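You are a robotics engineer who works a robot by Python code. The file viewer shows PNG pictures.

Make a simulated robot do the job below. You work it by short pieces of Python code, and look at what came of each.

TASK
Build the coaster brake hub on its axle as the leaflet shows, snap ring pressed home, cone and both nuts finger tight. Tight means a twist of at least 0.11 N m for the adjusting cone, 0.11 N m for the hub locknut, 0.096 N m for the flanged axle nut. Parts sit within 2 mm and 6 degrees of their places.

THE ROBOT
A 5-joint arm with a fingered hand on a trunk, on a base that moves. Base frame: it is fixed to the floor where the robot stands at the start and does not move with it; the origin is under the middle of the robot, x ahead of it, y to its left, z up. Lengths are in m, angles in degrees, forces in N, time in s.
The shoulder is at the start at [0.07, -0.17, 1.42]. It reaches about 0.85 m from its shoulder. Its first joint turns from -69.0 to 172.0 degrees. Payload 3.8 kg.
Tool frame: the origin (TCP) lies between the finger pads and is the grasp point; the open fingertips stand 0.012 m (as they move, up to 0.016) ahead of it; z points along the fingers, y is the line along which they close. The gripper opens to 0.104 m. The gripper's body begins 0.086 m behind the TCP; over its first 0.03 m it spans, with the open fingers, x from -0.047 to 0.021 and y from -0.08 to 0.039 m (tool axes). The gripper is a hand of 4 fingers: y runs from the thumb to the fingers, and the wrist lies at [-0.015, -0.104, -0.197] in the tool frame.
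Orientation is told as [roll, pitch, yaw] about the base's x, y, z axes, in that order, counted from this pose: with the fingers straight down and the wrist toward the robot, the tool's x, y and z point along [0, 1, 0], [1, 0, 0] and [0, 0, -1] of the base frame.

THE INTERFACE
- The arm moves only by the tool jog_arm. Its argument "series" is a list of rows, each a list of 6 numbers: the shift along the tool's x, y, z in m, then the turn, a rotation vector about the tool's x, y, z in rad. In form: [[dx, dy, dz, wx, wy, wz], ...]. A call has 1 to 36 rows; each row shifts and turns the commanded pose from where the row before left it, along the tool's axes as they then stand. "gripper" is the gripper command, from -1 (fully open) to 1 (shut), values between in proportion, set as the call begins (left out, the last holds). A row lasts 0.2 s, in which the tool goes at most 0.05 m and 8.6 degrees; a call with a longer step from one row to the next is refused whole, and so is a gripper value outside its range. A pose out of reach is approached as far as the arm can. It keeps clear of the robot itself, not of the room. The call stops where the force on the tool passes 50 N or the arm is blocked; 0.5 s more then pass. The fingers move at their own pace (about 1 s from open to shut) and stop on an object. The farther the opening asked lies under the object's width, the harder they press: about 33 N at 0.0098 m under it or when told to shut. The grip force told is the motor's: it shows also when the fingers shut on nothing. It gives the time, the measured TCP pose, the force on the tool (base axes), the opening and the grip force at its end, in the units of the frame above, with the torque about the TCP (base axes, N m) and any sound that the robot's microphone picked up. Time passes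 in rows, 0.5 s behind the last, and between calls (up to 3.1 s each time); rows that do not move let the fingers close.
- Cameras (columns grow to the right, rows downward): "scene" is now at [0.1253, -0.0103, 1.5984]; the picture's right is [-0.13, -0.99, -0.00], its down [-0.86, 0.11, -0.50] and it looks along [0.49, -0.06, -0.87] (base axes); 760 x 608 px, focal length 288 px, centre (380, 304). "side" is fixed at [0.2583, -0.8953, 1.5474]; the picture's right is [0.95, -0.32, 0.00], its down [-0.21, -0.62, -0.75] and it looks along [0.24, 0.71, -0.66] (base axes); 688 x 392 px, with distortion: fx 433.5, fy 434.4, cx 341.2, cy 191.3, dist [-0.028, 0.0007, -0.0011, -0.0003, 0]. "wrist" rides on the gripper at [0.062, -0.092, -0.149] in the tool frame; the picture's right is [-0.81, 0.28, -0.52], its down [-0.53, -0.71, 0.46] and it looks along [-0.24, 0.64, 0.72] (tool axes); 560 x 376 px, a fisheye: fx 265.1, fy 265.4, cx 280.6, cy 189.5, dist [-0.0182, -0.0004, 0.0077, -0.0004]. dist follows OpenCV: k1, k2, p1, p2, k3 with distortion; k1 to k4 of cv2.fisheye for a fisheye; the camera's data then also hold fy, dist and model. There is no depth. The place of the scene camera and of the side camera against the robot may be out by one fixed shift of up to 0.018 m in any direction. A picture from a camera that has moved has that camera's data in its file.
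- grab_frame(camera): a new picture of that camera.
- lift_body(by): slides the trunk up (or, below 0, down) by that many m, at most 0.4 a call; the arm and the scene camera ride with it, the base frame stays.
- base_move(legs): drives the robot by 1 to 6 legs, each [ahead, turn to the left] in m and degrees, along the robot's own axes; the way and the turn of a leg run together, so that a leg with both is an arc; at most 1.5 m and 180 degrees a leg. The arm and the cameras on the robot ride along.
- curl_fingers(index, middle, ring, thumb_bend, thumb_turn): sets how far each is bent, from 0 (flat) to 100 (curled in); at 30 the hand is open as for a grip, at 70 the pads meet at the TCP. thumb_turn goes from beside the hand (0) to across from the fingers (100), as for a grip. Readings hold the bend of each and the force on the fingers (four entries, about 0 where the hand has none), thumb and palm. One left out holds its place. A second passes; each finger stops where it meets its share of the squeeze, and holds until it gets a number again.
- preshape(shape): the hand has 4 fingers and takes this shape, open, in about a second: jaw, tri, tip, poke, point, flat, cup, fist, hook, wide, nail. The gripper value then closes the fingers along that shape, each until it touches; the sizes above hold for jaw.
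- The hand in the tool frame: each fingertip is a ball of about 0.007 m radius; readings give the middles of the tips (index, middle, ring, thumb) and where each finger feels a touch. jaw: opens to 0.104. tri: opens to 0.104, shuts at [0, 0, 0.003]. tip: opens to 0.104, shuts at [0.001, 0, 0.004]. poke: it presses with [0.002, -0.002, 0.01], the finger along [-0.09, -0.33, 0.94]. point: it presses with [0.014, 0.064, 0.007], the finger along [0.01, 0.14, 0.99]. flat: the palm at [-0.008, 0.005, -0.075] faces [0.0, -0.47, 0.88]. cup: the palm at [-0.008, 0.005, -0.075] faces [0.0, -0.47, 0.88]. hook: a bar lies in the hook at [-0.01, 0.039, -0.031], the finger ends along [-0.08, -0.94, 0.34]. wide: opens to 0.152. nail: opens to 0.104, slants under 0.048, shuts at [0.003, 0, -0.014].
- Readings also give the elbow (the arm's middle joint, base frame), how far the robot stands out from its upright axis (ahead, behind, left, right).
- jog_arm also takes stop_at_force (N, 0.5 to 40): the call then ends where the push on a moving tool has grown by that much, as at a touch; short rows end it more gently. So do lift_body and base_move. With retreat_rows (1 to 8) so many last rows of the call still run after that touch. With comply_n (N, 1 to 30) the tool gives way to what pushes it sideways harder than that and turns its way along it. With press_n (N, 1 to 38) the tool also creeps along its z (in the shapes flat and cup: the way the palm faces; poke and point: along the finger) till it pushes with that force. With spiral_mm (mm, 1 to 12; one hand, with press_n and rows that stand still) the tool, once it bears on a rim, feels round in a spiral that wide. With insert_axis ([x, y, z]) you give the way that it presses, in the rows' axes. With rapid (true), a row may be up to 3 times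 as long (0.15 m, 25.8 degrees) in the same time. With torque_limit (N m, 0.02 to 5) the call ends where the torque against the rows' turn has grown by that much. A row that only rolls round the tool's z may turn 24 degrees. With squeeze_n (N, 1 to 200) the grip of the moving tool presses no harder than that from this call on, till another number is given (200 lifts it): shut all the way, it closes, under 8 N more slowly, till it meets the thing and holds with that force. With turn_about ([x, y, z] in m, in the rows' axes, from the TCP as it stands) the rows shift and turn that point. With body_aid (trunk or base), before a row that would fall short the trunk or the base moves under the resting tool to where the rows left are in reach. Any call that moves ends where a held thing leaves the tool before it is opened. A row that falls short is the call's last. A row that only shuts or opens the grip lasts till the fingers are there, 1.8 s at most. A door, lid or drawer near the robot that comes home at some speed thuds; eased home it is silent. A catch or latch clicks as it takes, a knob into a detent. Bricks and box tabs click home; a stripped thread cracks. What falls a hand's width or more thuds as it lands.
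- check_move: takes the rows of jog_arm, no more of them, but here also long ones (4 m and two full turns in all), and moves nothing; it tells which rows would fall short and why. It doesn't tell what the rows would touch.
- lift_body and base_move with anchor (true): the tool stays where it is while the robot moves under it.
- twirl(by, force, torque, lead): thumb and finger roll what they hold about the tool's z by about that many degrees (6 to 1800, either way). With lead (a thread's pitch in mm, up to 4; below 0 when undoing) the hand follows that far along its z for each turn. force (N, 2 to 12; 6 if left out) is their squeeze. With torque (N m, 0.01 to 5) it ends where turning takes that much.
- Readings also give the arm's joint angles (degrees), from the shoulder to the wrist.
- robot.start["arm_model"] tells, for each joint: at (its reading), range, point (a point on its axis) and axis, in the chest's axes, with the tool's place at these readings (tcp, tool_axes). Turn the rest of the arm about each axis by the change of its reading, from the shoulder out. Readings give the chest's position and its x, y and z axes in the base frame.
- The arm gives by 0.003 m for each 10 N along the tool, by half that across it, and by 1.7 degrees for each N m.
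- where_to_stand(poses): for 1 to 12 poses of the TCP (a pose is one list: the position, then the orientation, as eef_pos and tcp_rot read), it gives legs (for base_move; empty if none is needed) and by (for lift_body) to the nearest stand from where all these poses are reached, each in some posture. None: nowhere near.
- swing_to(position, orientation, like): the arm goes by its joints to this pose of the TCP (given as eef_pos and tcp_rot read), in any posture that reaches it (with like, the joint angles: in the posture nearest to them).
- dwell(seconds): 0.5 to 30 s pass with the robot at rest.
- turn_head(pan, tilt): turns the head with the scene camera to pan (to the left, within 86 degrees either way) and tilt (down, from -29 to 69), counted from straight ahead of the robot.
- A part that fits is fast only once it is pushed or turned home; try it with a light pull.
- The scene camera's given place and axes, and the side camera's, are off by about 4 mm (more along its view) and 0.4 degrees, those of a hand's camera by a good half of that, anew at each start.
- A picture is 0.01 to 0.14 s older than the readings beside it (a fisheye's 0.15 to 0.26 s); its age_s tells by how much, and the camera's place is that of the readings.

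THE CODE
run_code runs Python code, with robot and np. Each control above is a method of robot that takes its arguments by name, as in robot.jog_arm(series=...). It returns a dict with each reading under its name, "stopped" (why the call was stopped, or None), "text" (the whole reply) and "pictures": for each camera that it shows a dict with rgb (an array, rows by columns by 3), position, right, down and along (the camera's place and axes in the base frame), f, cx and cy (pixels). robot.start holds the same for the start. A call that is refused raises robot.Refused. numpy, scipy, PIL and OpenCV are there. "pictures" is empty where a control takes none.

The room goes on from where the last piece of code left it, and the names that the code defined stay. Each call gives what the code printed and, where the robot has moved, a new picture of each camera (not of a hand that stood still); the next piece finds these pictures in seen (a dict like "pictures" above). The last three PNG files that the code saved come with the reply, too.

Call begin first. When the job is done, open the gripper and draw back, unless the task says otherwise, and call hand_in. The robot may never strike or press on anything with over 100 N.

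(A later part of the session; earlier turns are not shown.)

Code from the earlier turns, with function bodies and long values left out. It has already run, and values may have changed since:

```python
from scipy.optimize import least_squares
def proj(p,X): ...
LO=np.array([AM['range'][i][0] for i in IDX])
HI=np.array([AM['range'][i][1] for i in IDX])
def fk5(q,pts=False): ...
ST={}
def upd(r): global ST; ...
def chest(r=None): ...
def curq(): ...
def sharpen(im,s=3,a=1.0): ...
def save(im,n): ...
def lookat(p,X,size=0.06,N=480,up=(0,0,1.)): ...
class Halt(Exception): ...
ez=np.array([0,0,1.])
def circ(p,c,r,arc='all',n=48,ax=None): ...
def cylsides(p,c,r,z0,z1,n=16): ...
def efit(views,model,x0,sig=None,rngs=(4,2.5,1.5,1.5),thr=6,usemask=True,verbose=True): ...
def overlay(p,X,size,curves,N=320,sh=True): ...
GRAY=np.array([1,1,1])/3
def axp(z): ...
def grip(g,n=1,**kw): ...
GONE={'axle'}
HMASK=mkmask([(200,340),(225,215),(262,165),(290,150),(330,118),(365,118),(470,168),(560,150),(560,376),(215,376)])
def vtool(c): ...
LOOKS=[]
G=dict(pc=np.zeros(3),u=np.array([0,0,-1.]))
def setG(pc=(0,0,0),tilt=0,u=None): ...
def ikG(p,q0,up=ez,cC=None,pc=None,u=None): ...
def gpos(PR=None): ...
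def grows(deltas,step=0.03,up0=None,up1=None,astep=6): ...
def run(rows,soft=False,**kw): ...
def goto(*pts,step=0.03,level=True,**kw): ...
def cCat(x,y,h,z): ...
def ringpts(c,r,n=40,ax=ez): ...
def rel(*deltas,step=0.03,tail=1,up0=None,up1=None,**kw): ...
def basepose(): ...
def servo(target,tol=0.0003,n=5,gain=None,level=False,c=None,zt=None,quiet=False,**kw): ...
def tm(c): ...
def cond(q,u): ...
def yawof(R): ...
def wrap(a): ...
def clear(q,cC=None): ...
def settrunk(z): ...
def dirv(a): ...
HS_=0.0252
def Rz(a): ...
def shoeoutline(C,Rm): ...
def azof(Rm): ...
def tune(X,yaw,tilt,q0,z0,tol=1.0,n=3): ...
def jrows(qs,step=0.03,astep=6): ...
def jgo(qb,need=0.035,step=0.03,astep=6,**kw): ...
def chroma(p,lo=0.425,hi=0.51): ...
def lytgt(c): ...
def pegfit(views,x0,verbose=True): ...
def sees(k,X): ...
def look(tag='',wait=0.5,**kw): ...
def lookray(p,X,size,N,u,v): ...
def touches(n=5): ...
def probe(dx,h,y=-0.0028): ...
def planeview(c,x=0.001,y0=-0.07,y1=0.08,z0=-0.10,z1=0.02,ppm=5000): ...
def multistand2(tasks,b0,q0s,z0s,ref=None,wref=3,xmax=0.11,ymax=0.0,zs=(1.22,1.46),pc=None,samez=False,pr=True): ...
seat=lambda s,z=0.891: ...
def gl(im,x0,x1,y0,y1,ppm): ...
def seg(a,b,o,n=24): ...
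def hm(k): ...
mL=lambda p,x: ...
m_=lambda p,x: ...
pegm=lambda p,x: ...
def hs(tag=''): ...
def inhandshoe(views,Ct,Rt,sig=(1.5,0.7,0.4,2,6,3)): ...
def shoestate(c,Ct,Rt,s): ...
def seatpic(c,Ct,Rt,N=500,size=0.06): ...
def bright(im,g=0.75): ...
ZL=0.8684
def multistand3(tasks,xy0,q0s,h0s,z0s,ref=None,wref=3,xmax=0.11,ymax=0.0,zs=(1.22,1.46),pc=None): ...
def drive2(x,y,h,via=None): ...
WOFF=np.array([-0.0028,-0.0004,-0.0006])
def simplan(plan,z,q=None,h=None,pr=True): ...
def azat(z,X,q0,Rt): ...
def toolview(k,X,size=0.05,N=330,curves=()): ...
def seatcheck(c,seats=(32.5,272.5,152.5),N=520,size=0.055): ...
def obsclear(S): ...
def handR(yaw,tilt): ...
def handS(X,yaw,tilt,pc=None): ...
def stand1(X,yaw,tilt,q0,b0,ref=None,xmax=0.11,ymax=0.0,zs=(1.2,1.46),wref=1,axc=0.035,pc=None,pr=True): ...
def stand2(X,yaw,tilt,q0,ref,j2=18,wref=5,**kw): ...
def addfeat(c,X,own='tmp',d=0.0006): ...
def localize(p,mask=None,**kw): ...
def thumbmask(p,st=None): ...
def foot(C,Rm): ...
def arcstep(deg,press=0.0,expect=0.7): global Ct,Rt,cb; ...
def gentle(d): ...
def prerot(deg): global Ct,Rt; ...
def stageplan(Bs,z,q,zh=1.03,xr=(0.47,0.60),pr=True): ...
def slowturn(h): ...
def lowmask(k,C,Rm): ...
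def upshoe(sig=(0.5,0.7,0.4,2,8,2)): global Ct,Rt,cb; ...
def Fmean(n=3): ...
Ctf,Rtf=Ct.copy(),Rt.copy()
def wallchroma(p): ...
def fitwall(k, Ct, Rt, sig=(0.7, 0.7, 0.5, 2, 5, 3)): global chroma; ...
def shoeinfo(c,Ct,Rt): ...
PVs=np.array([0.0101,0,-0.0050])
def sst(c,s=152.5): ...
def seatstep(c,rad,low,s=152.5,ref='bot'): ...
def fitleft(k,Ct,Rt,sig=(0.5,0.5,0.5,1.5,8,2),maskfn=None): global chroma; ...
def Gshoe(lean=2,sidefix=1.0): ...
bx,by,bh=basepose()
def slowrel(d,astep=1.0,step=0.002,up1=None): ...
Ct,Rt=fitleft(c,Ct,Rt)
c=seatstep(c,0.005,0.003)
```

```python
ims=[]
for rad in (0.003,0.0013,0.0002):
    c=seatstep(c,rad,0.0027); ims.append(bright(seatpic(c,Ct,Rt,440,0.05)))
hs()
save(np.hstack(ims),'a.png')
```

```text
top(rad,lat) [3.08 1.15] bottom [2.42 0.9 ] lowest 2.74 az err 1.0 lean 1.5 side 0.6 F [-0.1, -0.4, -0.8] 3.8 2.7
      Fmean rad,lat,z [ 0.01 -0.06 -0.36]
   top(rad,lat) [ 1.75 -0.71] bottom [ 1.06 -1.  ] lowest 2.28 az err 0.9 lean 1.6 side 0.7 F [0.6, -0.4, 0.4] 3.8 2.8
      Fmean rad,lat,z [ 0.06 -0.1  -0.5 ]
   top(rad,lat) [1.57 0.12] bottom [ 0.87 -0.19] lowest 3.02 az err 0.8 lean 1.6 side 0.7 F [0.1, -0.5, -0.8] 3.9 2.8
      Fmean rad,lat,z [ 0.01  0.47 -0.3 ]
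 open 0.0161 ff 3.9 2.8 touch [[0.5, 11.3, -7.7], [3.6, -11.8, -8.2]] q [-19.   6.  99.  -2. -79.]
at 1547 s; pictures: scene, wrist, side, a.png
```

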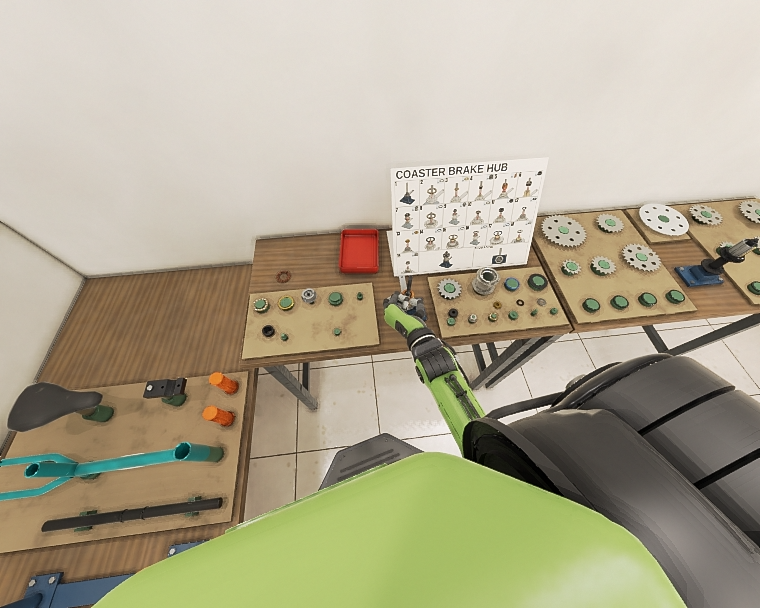

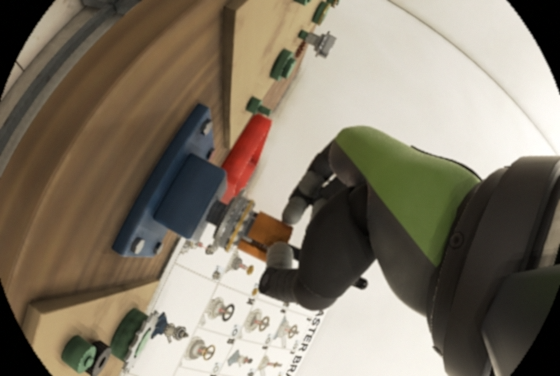

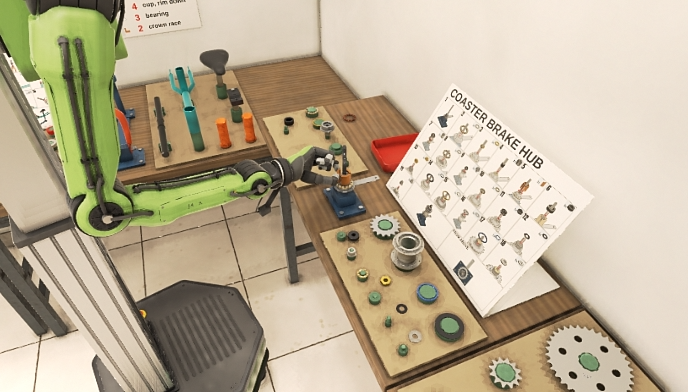

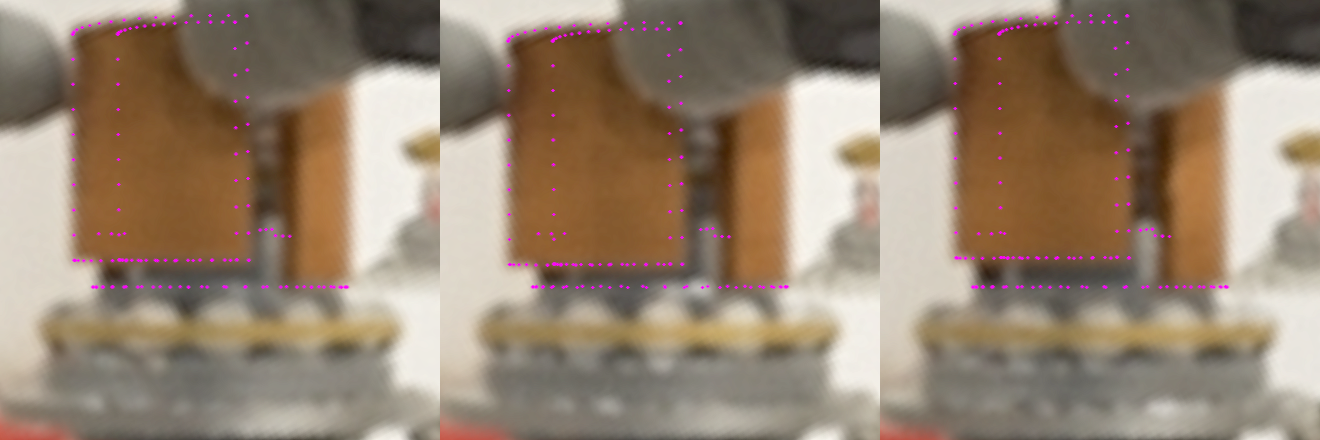

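```python
ims=[]
def seatstep2(c,rad,low,lat=0.0,s=152.5):
    top,bot,lw=sst(c,s)
    d=(rad-bot[0])*dirv(s)+(lat-bot[1])*dirv(s+90)*0.6+[0,0,low-lw]
    rel(d,step=0.001); F=Fmean(3); c=look(verbose=False); shoestate(c,Ct,Rt,s); F=np.array([F@dirv(s),F@dirv(s+90),F[2]]); print('      Fmean rad,lat,z',np.round(F,2)); return c,F
c,F=seatstep2(c,-0.0003,0.002,-0.0003); ims.append(bright(seatpic(c,Ct,Rt,440,0.05)))
c,F=seatstep2(c,-0.0003 if F[0]<0.4 else sst(c)[1][0],0.001,-0.0003); ims.append(bright(seatpic(c,Ct,Rt,440,0.05)))
hs()
save(np.hstack(ims),'a.png')
```

```text
top(rad,lat) [0.47 0.85] bottom [-0.18  0.57] lowest 1.99 az err 1.1 lean 1.5 side 0.6 F [0.0, 0.6, -0.4] 3.8 2.7
      Fmean rad,lat,z [-0.13 -0.07 -0.14]
   top(rad,lat) [ 0.29 -1.2 ] bottom [-0.39 -1.48] lowest 0.75 az err 0.9 lean 1.5 side 0.6 F [0.0, 0.4, -0.3] 3.9 2.8
      Fmean rad,lat,z [-0.2  -0.13 -0.14]
 open 0.0161 ff 3.9 2.8 touch [[1.2, 11.1, -7.7], [3.5, -11.9, -8.1]] q [-19.   6.  98.  -1. -79.]
at 1553 s; pictures: scene, wrist, side, a.png
```

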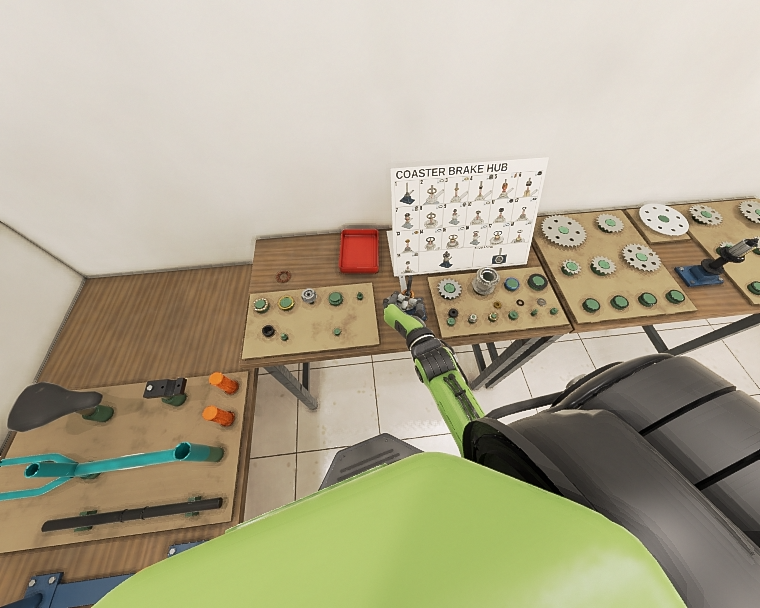

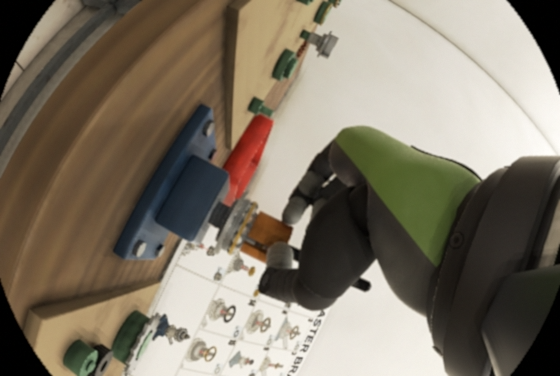

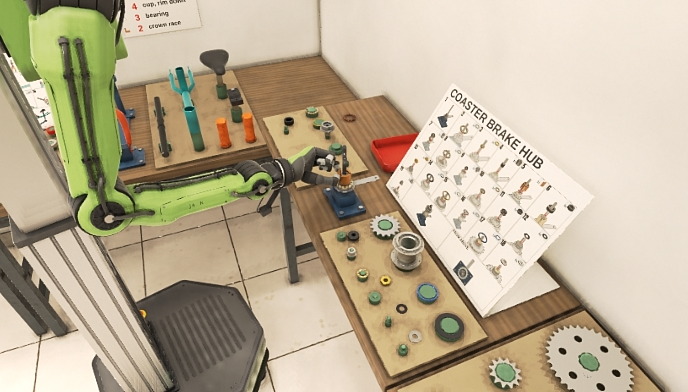

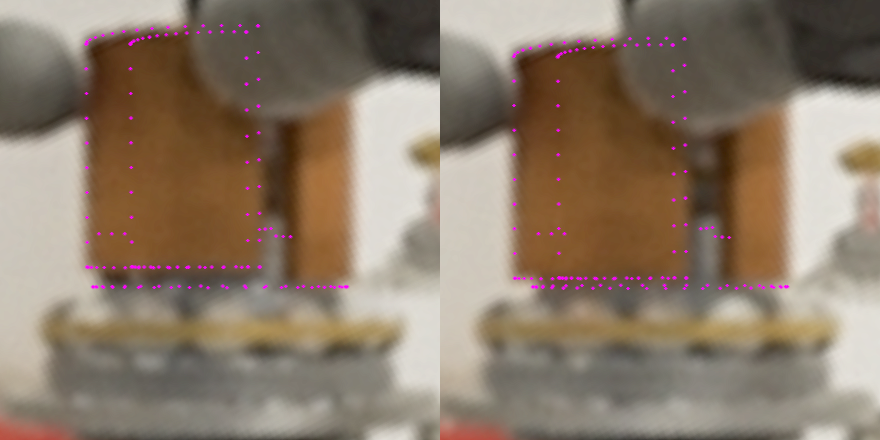

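```python
ims=[]
c,F=seatstep2(c,-0.0007,0.0006,0.0); ims.append(bright(seatpic(c,Ct,Rt,440,0.05)))
for k in range(3):
    if F[2]>0.5: break
    top,bot,lw=sst(c); c,F=seatstep2(c,min(bot[0],-0.0005) if F[0]<0.4 else bot[0],lw-0.0006,-0.0002 if abs(bot[1]+0.0002)>0.0005 else bot[1])
ims.append(bright(seatpic(c,Ct,Rt,440,0.05)))
hs()
save(np.hstack(ims),'a.png')
```

```text
top(rad,lat) [-0.28  0.13] bottom [-0.94 -0.14] lowest 0.69 az err 1.0 lean 1.5 side 0.6 F [-0.7, 0.4, -0.2] 3.9 2.9
      Fmean rad,lat,z [ 0.25 -0.13 -0.25]
   top(rad,lat) [0.67 0.68] bottom [0.01 0.4 ] lowest 0.52 az err 1.0 lean 1.5 side 0.6 F [0.4, -0.1, -0.3] 3.9 2.9
      Fmean rad,lat,z [ 0.08 -0.16  0.  ]
   top(rad,lat) [ 0.14 -0.31] bottom [-0.56 -0.62] lowest -0.41 az err 0.8 lean 1.6 side 0.7 F [0.1, -0.9, 2.1] 6.1 4.5
      Fmean rad,lat,z [0.14 0.21 2.16]
 open 0.016 ff 6.1 4.5 touch [[1.1, 11.4, -7.6], [2.9, -12.1, -9.1]] q [-19.   6.  98.  -1. -79.]
at 1560 s; pictures: scene, wrist, side, a.png
```

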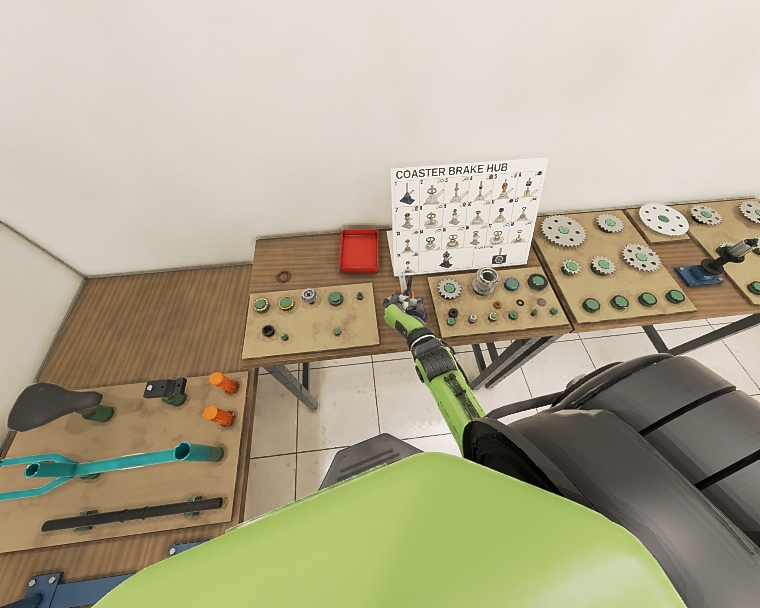

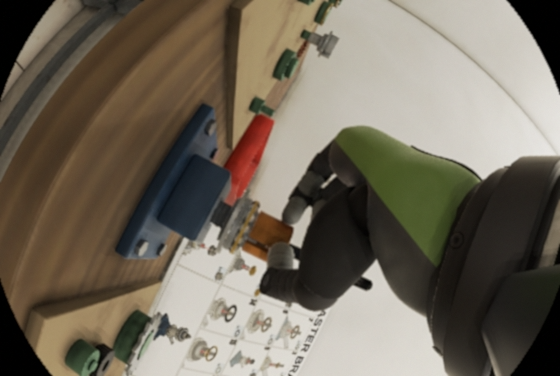

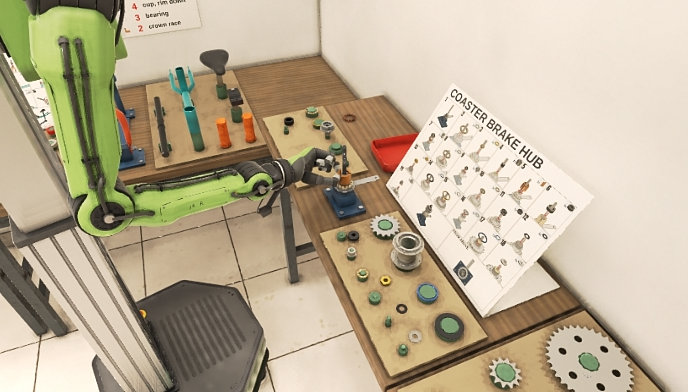

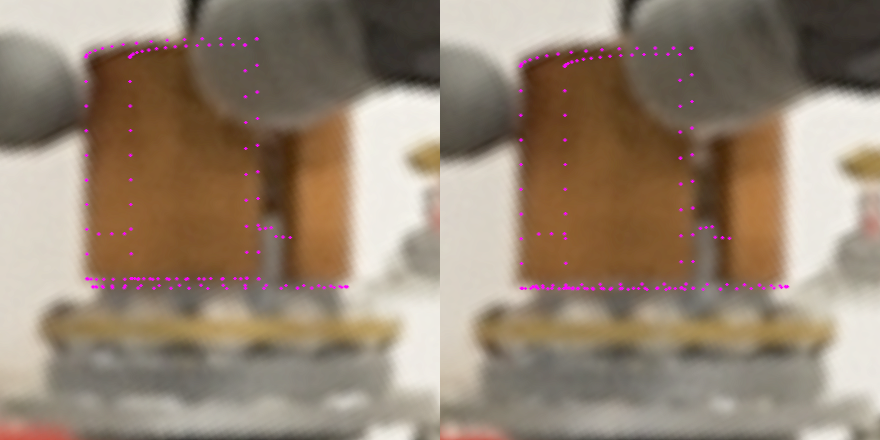

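```python
grip(0.55,2); hs(); grip(0.42,1); hs()
c1=look(verbose=False)
rel(0.010*dirv(152.5)+[0,0,0.003],step=0.003)
c2=look(verbose=False)
rel(0.010*dirv(152.5)+[0,0,0.035],step=0.01)
c3=look()
cur=sum([shoeoutline(axp(ZL+HS_),Rz(s)) for s in (152.5,)],[])
save(np.hstack([bright(overlay(k,axp(0.88),0.055,cur,440)) for k in (c1,c2,c3)]),'a.png')
GONE.add('shoe3')
```

```text
open 0.0228 ff 0.1 0.1 touch [None, None] q [-19.   6.  98.  -1. -79.]
 open 0.0297 ff 0.1 0.0 touch [None, None] q [-19.   6.  98.  -1. -79.]
 loc n=44+67 med=0.28 w=[ 0.7  0.1 -0.7 -2.4  0.7 -1.6] sdTCP=[0.12 0.14 0.1 ]
at 1566 s; pictures: scene, wrist, side, a.png
```

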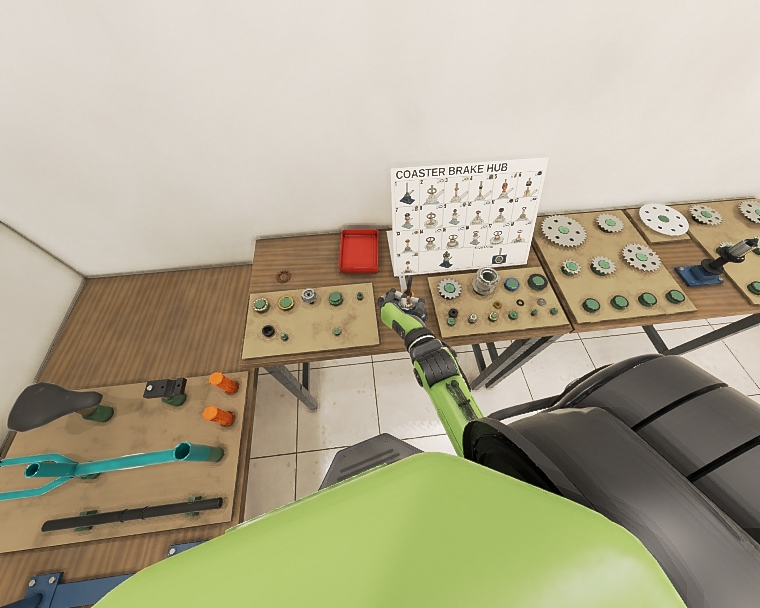

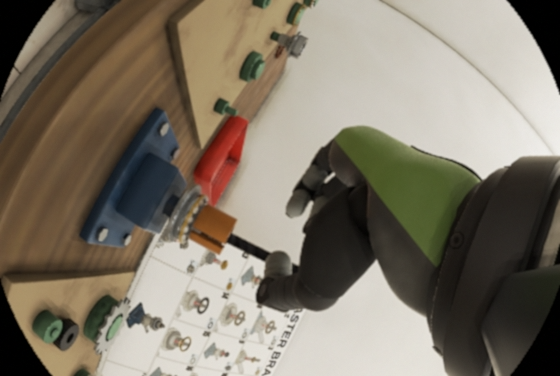

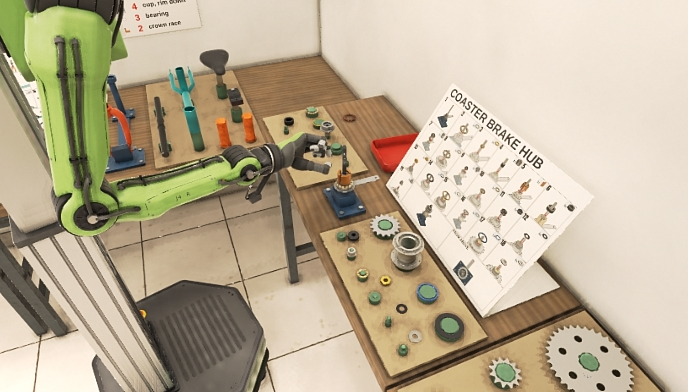

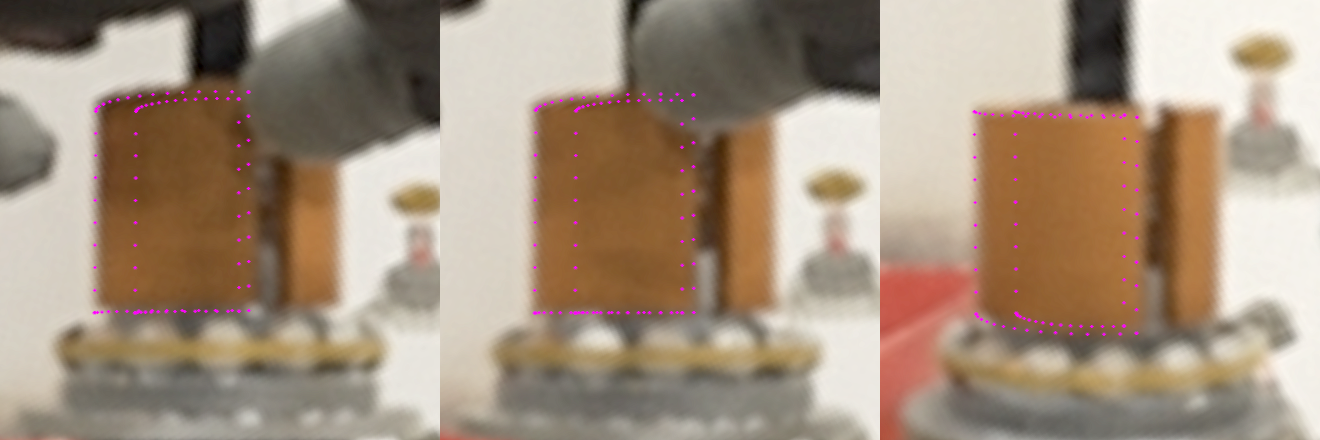

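```python
settrunk(1.47)
def standfree(X,bxy=None,u=(0,0,-1),pc=(0,0,0),q0=None,h0=None,z0=1.38,yaw=None,wy=0.3,pr=True,zs=(1.22,1.46),j2=14):
    bxy=basepose()[:2] if bxy is None else bxy; u=np.array(u,float); pc=np.array(pc,float); X=np.array(X,float); pen=lambda v:max(0,v)
    q0=np.array([-5,15,100,-80,10.]) if q0 is None else np.array(q0,float)
    h0=np.degrees(np.arctan2(X[1]-bxy[1],X[0]-bxy[0]))+25 if h0 is None else h0
    def f(v):
        q=v[:5]; c,C=cCat(bxy[0],bxy[1],v[5],v[6]/100); P,R,pts=fk5(q,True); P=c+C@(P+R@pc); R=C@R
        return np.r_[(P-X)*1000,(R@u-ez)*300,np.maximum(0,np.maximum(LO+14-q,q-HI+14))*0.4,pen(j2-q[1])*0.4,pen(25-q[2])*0.3,pen(1.05-v[6]/100-pts[2][2])*200,pen(v[6]/100-zs[1])*300,pen(zs[0]-v[6]/100)*300,min(cond(q,u),30)*0.5,(v[6]/100-z0)*5,0 if yaw is None else wrap(yawof(R)-yaw)*wy]
    r=least_squares(f,np.r_[q0,h0,z0*100],max_nfev=60); v=r.x; cC=cCat(bxy[0],bxy[1],v[5],v[6]/100)
    if pr: print(np.round(X,3),'cost',round(r.cost,1),'q',np.round(v[:5]),'h',round(v[5],1),'z',round(v[6]/100,3),'yaw',round(yawof(cC[1]@fk5(v[:5])[1]),1),'cond',round(cond(v[:5],u),1),{k:round(float(x),3) for k,x in clear(v[:5],cC).items() if x<0.04 and k!='table'})
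    return v[:5],v[5],v[6]/100
for bxy in (basepose()[:2],(0.08,-0.03)):
    print(bxy)
    for X in ((0.476,0.222,0.82),(0.5585,0.2576,0.823),(0.559,0.114,0.86),axp(0.90),axp(1.0),(0.58,-0.381,0.87)): standfree(X,bxy)
```

```text
(np.float64(0.0004), np.float64(-0.0548))
[0.476 0.222 0.82 ] cost 1.7 q [ -4.  16.  93. -55.  28.] h 62.5 z 1.377 yaw 40.7 cond 3.7 {}
[0.558 0.258 0.823] cost 2.2 q [  7.  24.  82. -60.  42.] h 66.5 z 1.355 yaw 28.0 cond 4.2 {}
[0.559 0.114 0.86 ] cost 1.6 q [  4.  15.  93. -63.  25.] h 46.0 z 1.375 yaw 24.3 cond 3.6 {'driver': -0.006}
[ 0.523 -0.148  0.9  ] cost 1.4 q [ -3.  14. 109. -71.  23.] h 18.5 z 1.381 yaw 0.2 cond 3.3 {'axle': -0.0}
[ 0.523 -0.148  1.   ] cost 1.4 q [  1.  14. 119. -86.  23.] h 17.4 z 1.413 yaw -2.0 cond 3.3 {'axle': 0.039}
[ 0.58  -0.381  0.87 ] cost 2.1 q [ 14.  22.  84. -69.  38.] h 4.5 z 1.347 yaw -32.8 cond 4.1 {'shell': -0.008}
(0.08, -0.03)
[0.476 0.222 0.82 ] cost 1.4 q [-16.  14. 105. -54.  23.] h 64.8 z 1.375 yaw 50.3 cond 3.3 {}
[0.558 0.258 0.823] cost 1.7 q [ -2.  17.  92. -56.  29.] h 63.4 z 1.376 yaw 40.6 cond 3.7 {}
[0.559 0.114 0.86 ] cost 1.4 q [-10.  14. 108. -63.  23.] h 47.0 z 1.38 yaw 30.6 cond 3.3 {'driver': -0.006}
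[ 0.523 -0.148  0.9  ] cost 1.4 q [-18.  14. 111. -58.  22.] h 17.3 z 1.436 yaw 3.4 cond 3.3 {'axle': 0.0}
[ 0.523 -0.148  1.   ] cost 1.8 q [-15.  14. 124. -74.  22.] h 15.3 z 1.46 yaw 0.5 cond 3.7 {'axle': 0.039}
[ 0.58  -0.381  0.87 ] cost 1.7 q [  8.  17.  91. -66.  28.] h -5.2 z 1.368 yaw -30.7 cond 3.7 {'shell': -0.008}
at 1568 s; pictures: scene, wrist, side
```

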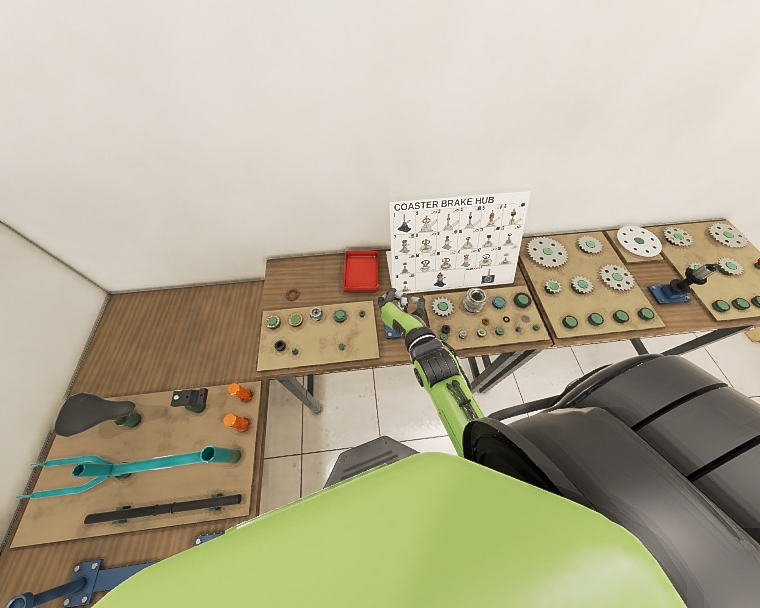

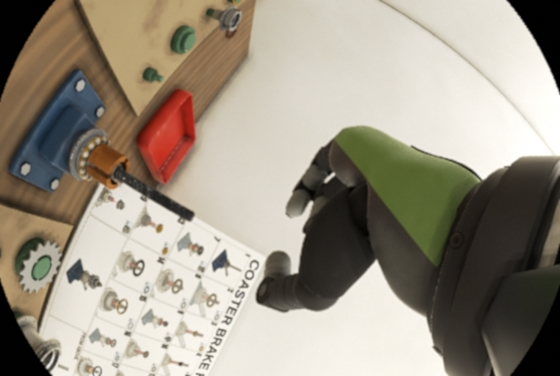

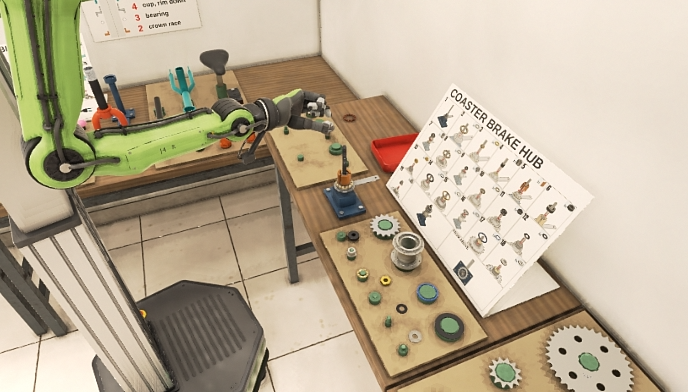

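```python
setG((-0.0016,0.0006,0.003),0)
qh,e=ikG(np.array([0.52,-0.17,1.06]),np.array([1,14,119,-86,23.])); print(qh,e)
jgo(qh,need=0.03)
upd(robot.preshape(shape='tri')); grip(0.0,1,squeeze_n=15); hs()
goto((0.555,-0.15,1.03))
c=look(); WOFF[:2]+=c['w'][:2]; c=look()
save(seatcheck(c),'a.png')
```

```text
[  1.1305  16.0004 120.4462 -87.796   27.2516] 4.999999783036291e-09
 via [-11.   6. 111. -16. -70.] clear 0.069 every row is in reach
 q [  1.1  16.  120.6 -88.   27.4] err [-0.  -0.   0.2 -0.2  0.1]
 open 0.0512 ff 0.0 0.0 touch [None, None] q [  1.  16. 121. -88.  27.]
 loc n=37+0 med=0.73 w=[ 1.  -0.7 -0.5  0.5 -0.7 -0.2] sdTCP=[0.31 0.23 0.2 ]
 loc n=38+0 med=0.75 w=[ 0.4 -0.3 -0.5  1.4  0.4  0.5] sdTCP=[0.3  0.23 0.2 ]
  fit [ 533.49 -140.55    5.84  893.6 ] sd [0.13 0.21 0.2  0.01] n 28/30 med 0.07px
32.5 radial -0.4 lateral 0.03 az 33.5
  fit [ 522.74 -160.91   47.75  893.6 ] sd [0.2  0.09 0.19 0.01] n 23/30 med 0.14px
272.5 radial 0.09 lateral -0.47 az 273.6
  fit [ 510.03 -142.13   27.36  893.6 ] sd [0.11 0.16 0.15 0.01] n 30/30 med 0.12px
152.5 radial 0.35 lateral 1.05 az 156.8
at 1578 s; pictures: scene, wrist, side, a.png
```

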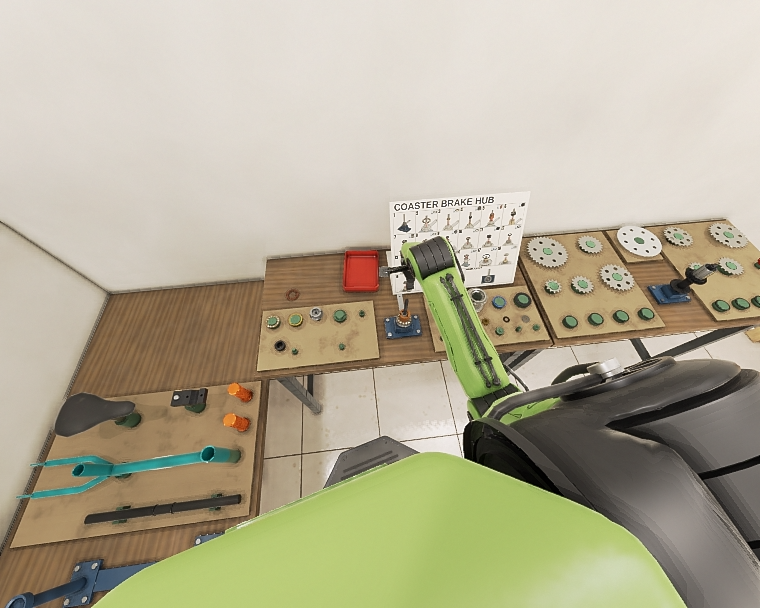

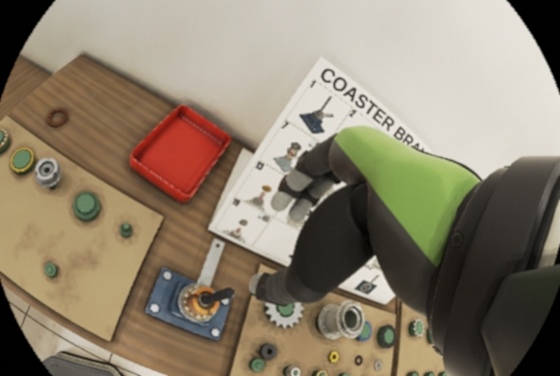

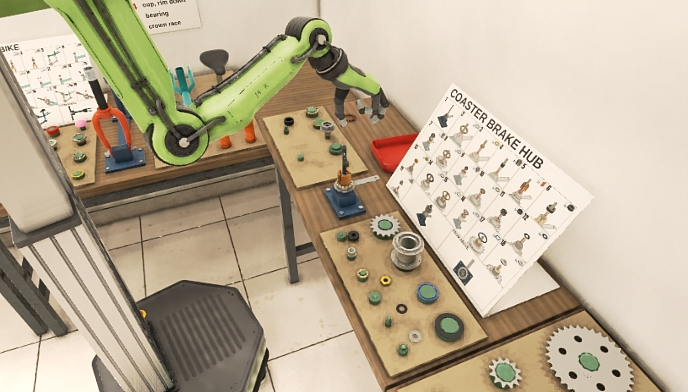

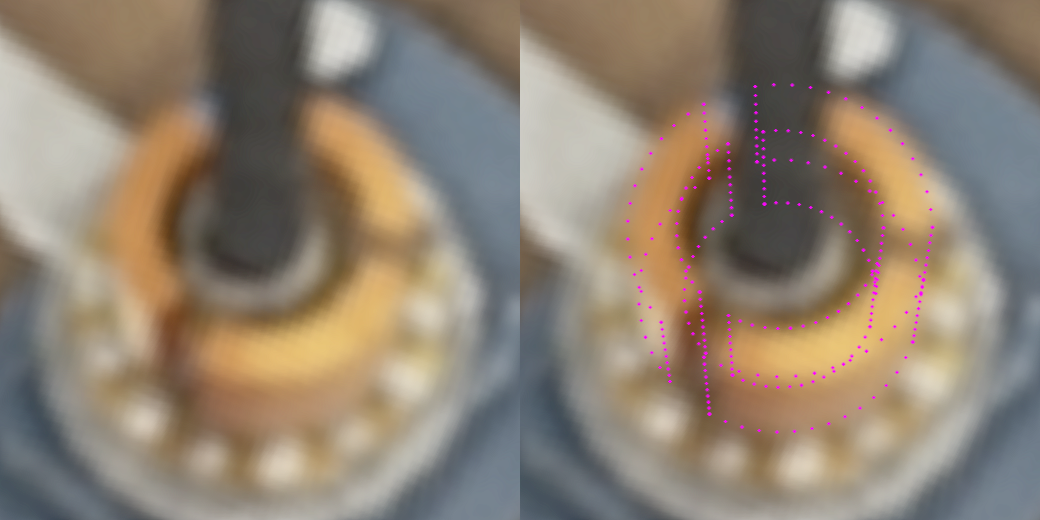

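```python
def turnsafe(h,slow=False,need=0.025):
    bx,by,bh=basepose(); z=chest()[0][2]; q=curq()
    m=min(min(clear(q,cCat(bx,by,t,z)).values()) for t in np.linspace(bh,h,15)); print('turn clear',round(m,3))
    if m<need: raise Halt()
    r=upd(robot.base_move(legs=[[0,float(h-bh)]],**({'stop_at_force':25} if slow else {})))
    if r['stopped']: print(r['stopped']); raise Halt()
    return r
def relook():
    c=look(verbose=False); WOFF[:2]+=c['w'][:2]; return look()
goto((0.515,-0.15,1.04))
turnsafe(62.5)
settrunk(1.40)
XC=np.array([0.4756,0.2228,0.8266])
goto(XC+[0.012,0.012,0.075]); c=relook()
print(yawof(vtool(c)[1]))
save(np.hstack([bright(sharpen(lookat(c,XC+[0,0,-0.008],0.06,560),2)),bright(overlay(c,XC+[0,0,-0.008],0.06,[ringpts(XC,0.015),ringpts(XC-[0,0,0.017],0.015)],560))]),'a.png')
```

```text
turn clear 0.081
 loc n=5+0 med=0.41 w=[ 0.1 -0.1  0.5  0.  -0.4 -0.5] sdTCP=[0.29 0.24 0.58]
37.548985508141016
at 1585 s; pictures: scene, wrist, side, a.png
```

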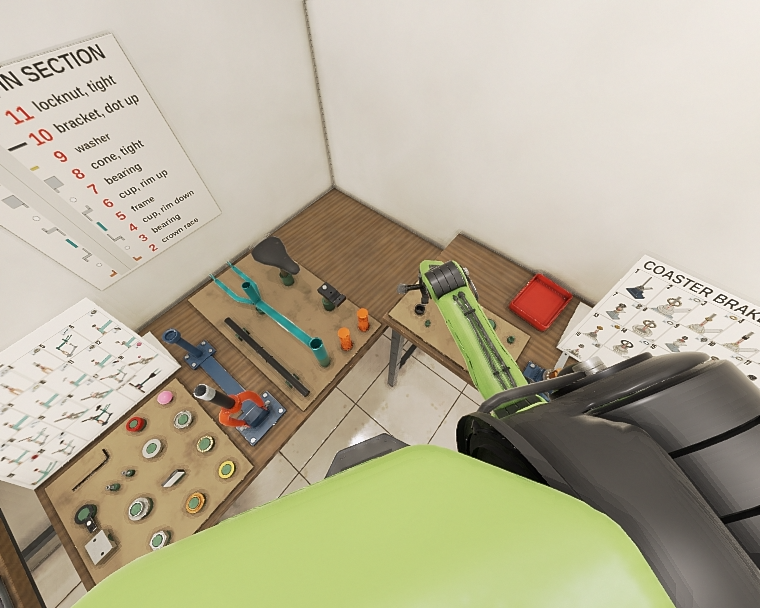

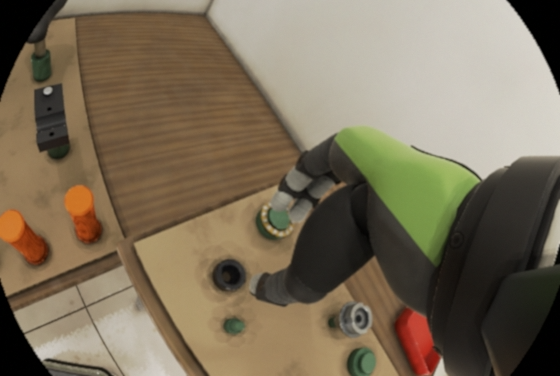

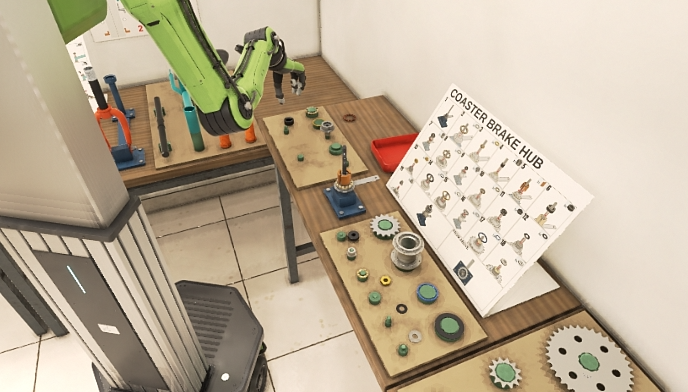

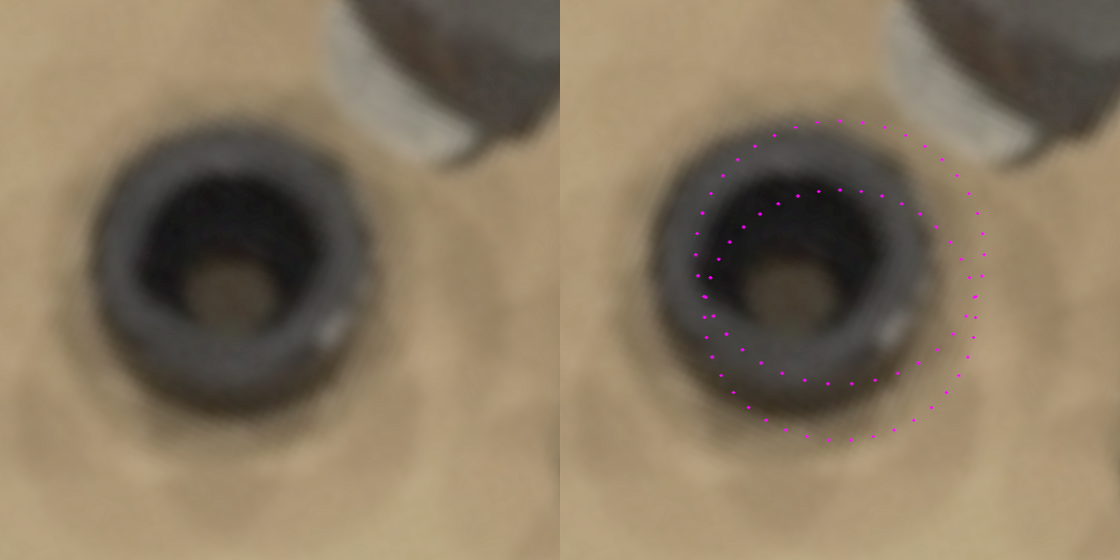

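```python
m=lambda p,x:[(circ(p,np.r_[x[:2],0.8266],x[2],'far'),GRAY),(circ(p,np.r_[x[:2],0.8266],x[3],'all'),GRAY)]
x=efit([tm(c)],m,[0.4725,0.2270,0.0148,0.010],sig=[.004,.004,.001,.001],rngs=(4,3,2,1.5)); XC=np.r_[x[:2],0.8266]
cand=[]
for k in LOOKS:
    if 'position' not in k: continue
    d=XC-k['position']; L=np.linalg.norm(d); el=np.degrees(np.arcsin(-d[2]/L)); uv=proj(k,XC[None])[0]
    if 15<uv[0]<545 and 12<uv[1]<364 and HMASK[int(uv[1]),int(uv[0])]>0 and d@k['along']>0: cand.append((L,el,k))
low=sorted([a for a in cand if a[1]<40],key=lambda a:a[0]); mid_=sorted([a for a in cand if 40<=a[1]<62],key=lambda a:a[0])
print([(round(a[0],2),round(a[1])) for a in low[:10]],[(round(a[0],2),round(a[1])) for a in mid_[:10]])
sel=[low[0],low[min(4,len(low)-1)],low[min(9,len(low)-1)]]+mid_[:1]+mid_[5:6]+mid_[12:13]
ims=[bright(sharpen(lookat(a[2],XC-[0,0,0.008],0.06,380),2)) for a in sel]
while len(ims)<6: ims.append(ims[0]*0)
save(np.vstack([np.hstack(ims[:3]),np.hstack(ims[3:6])]),'a.png')
```

```text
fit [475.46 227.77  15.27   9.38] sd [0.09 0.08 0.11 0.07] n 66/70 med 0.20px
[(np.float64(0.27), 28), (np.float64(0.27), 28), (np.float64(0.27), 29), (np.float64(0.27), 28), (np.float64(0.27), 28), (np.float64(0.27), 31), (np.float64(0.27), 30), (np.float64(0.29), 27), (np.float64(0.29), 27), (np.float64(0.29), 29)] [(np.float64(0.17), 47), (np.float64(0.17), 47), (np.float64(0.17), 48), (np.float64(0.17), 48), (np.float64(0.17), 48), (np.float64(0.18), 48), (np.float64(0.18), 48), (np.float64(0.18), 49), (np.float64(0.19), 52), (np.float64(0.2), 55)]
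at 1585 s; pictures: a.png
```

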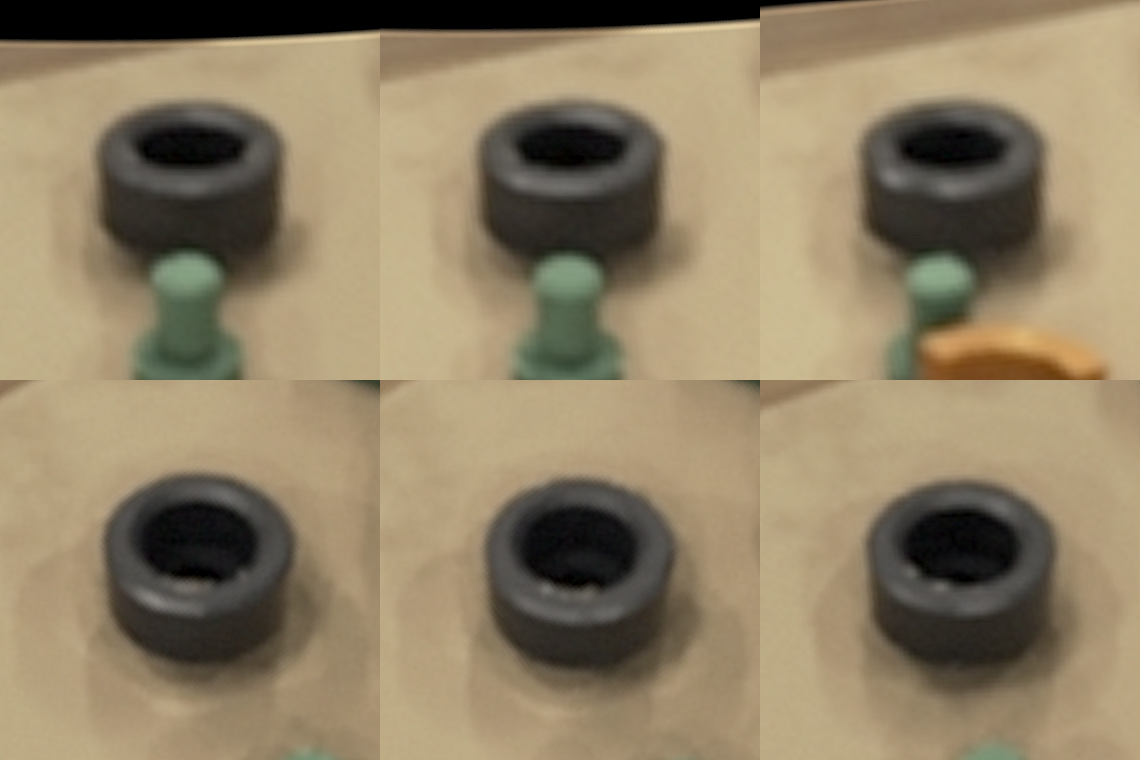

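```python
views=[tm(a[2]) for a in sel[3:]+sel[:1]]+[tm(c)]
def mcl(p,x):
    return [(circ(p,np.r_[x[:2],x[2]],x[3],'far'),GRAY),(circ(p,np.r_[x[:2],x[2]],x[4],'far'),GRAY),(circ(p,np.r_[x[:2],x[5]],x[3],(-80,80)),GRAY),(cylsides(p,x[:2],x[3],x[5]+0.002,x[2]-0.002,6),GRAY)]
x=efit(views,mcl,[0.4755,0.2272,0.829,0.015,0.0094,0.816],sig=[.003,.003,.004,.001,.001,.004],rngs=(4,3,2,1.5))
xcl=x.copy()
save(np.hstack([bright(overlay(k,np.r_[x[:2],0.822],0.06,[a[0][0] for a in mcl(k,x)],380)) for k in (views[0],views[3],views[4])]),'a.png')
```

```text
fit [474.34 224.3  828.83  14.08  13.96 815.82] sd [0.07 0.09 0.11 0.04 0.07 0.16] n 326/385 med 0.30px
at 1585 s; pictures: a.png
```

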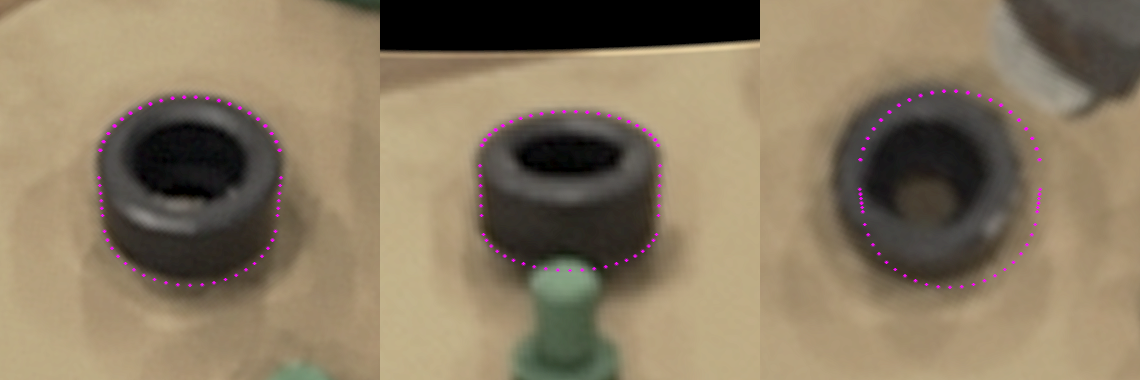

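```python
ZCL=0.8288
est={'xy':XC[:2].copy()}
def findclutch(c,rngs=(3,2,1.5)):
    m=lambda p,x:[(circ(p,np.r_[x[:2],ZCL],x[2],(75,285)),GRAY),(circ(p,np.r_[x[:2],ZCL],x[3],'all'),GRAY),(circ(p,np.r_[x[:2],0.816],x[2],(-70,70)),GRAY)]
    x=efit([tm(c)],m,[*est['xy'],0.0144,0.0092],sig=[.003,.003,.0003,.0003],rngs=rngs,thr=3,verbose=False); est['xy']=x[:2]; est['r']=x[2:]; return x[:2]
setG((-0.0016,0.0006,0.004),0)
grip(0.1); hs()
c=servo(lambda c:np.r_[findclutch(c),0.862],tol=0.0007,n=3)
print(est)
c=servo(lambda c:np.r_[findclutch(c),0.842],tol=0.0005,n=3)
print(est, c['w'])
save(bright(overlay(c,np.r_[est['xy'],0.828],0.09,[ringpts(np.r_[est['xy'],ZCL],0.0144),ringpts(np.r_[est['xy'],ZCL],0.0092)],600)),'a.png')
print(ST['fingertips'] if 'fingertips' in ST else [k for k in ST])
```

```text
open 0.0468 ff 0.0 0.1 touch [None, None] q [ -1.  18. 102. -68.  30.]
  servo 0: err mm [-11.31  -7.59 -38.06] tilt deg [-0.12  0.09] n 5 F [-0.4, 0.5, 0.1] ('target', array([474.8, 227.8, 862. ]))
  servo 1: err mm [-0.55 -0.67 -0.84] tilt deg [ 0.16 -0.04] n 1 F [0.2, -0.3, 0.1] ('target', array([472.7, 228.9, 862. ]))
  servo 2: err mm [-0.85 -0.87 -0.84] tilt deg [ 0.17 -0.05] n 1 F [0.6, -0.2, -0.2] ('target', array([472.3, 228.8, 862. ]))
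  servo 3: err mm [-1.05 -0.22  1.57] tilt deg [ 0.13 -0.09] n 1 F [0.2, -0.4, -0.5] ('target', array([472.3, 228.3, 862. ]))
{'xy': array([0.4723, 0.2283]), 'r': array([0.0145, 0.0092])}
  servo 0: err mm [ -1.19  -0.29 -18.41] tilt deg [ 0.13 -0.09] n 1 F [0.3, -1.0, 0.4] ('target', array([472.2, 228.2, 842. ]))
  servo 1: err mm [ 0.77 -0.56 -2.34] tilt deg [ 0.18 -0.16] n 1 F [0.0, -0.2, -1.2] ('target', array([474.1, 228.8, 842. ]))
  servo 2: err mm [-1.12  0.01  1.1 ] tilt deg [ 0.14 -0.07] n 1 F [0.6, 0.2, 0.4] ('target', array([472.1, 228.5, 842. ]))
  servo 3: err mm [ 1.39  0.44 -1.5 ] tilt deg [ 0.09 -0.1 ] n 1 F [-0.6, 0.4, 0.0] ('target', array([473.9, 226.5, 842. ]))
{'xy': array([0.4739, 0.2265]), 'r': array([0.0144, 0.0089])} [0. 0. 0. 0. 0. 0.]
[[0.0084, 0.0299, 0.004], [-0.0088, 0.0294, 0.0036], [-0.0251, -0.0077, -0.0551], [0.0001, -0.0325, 0.0032]]
at 1594 s; pictures: scene, wrist, side, a.png
```

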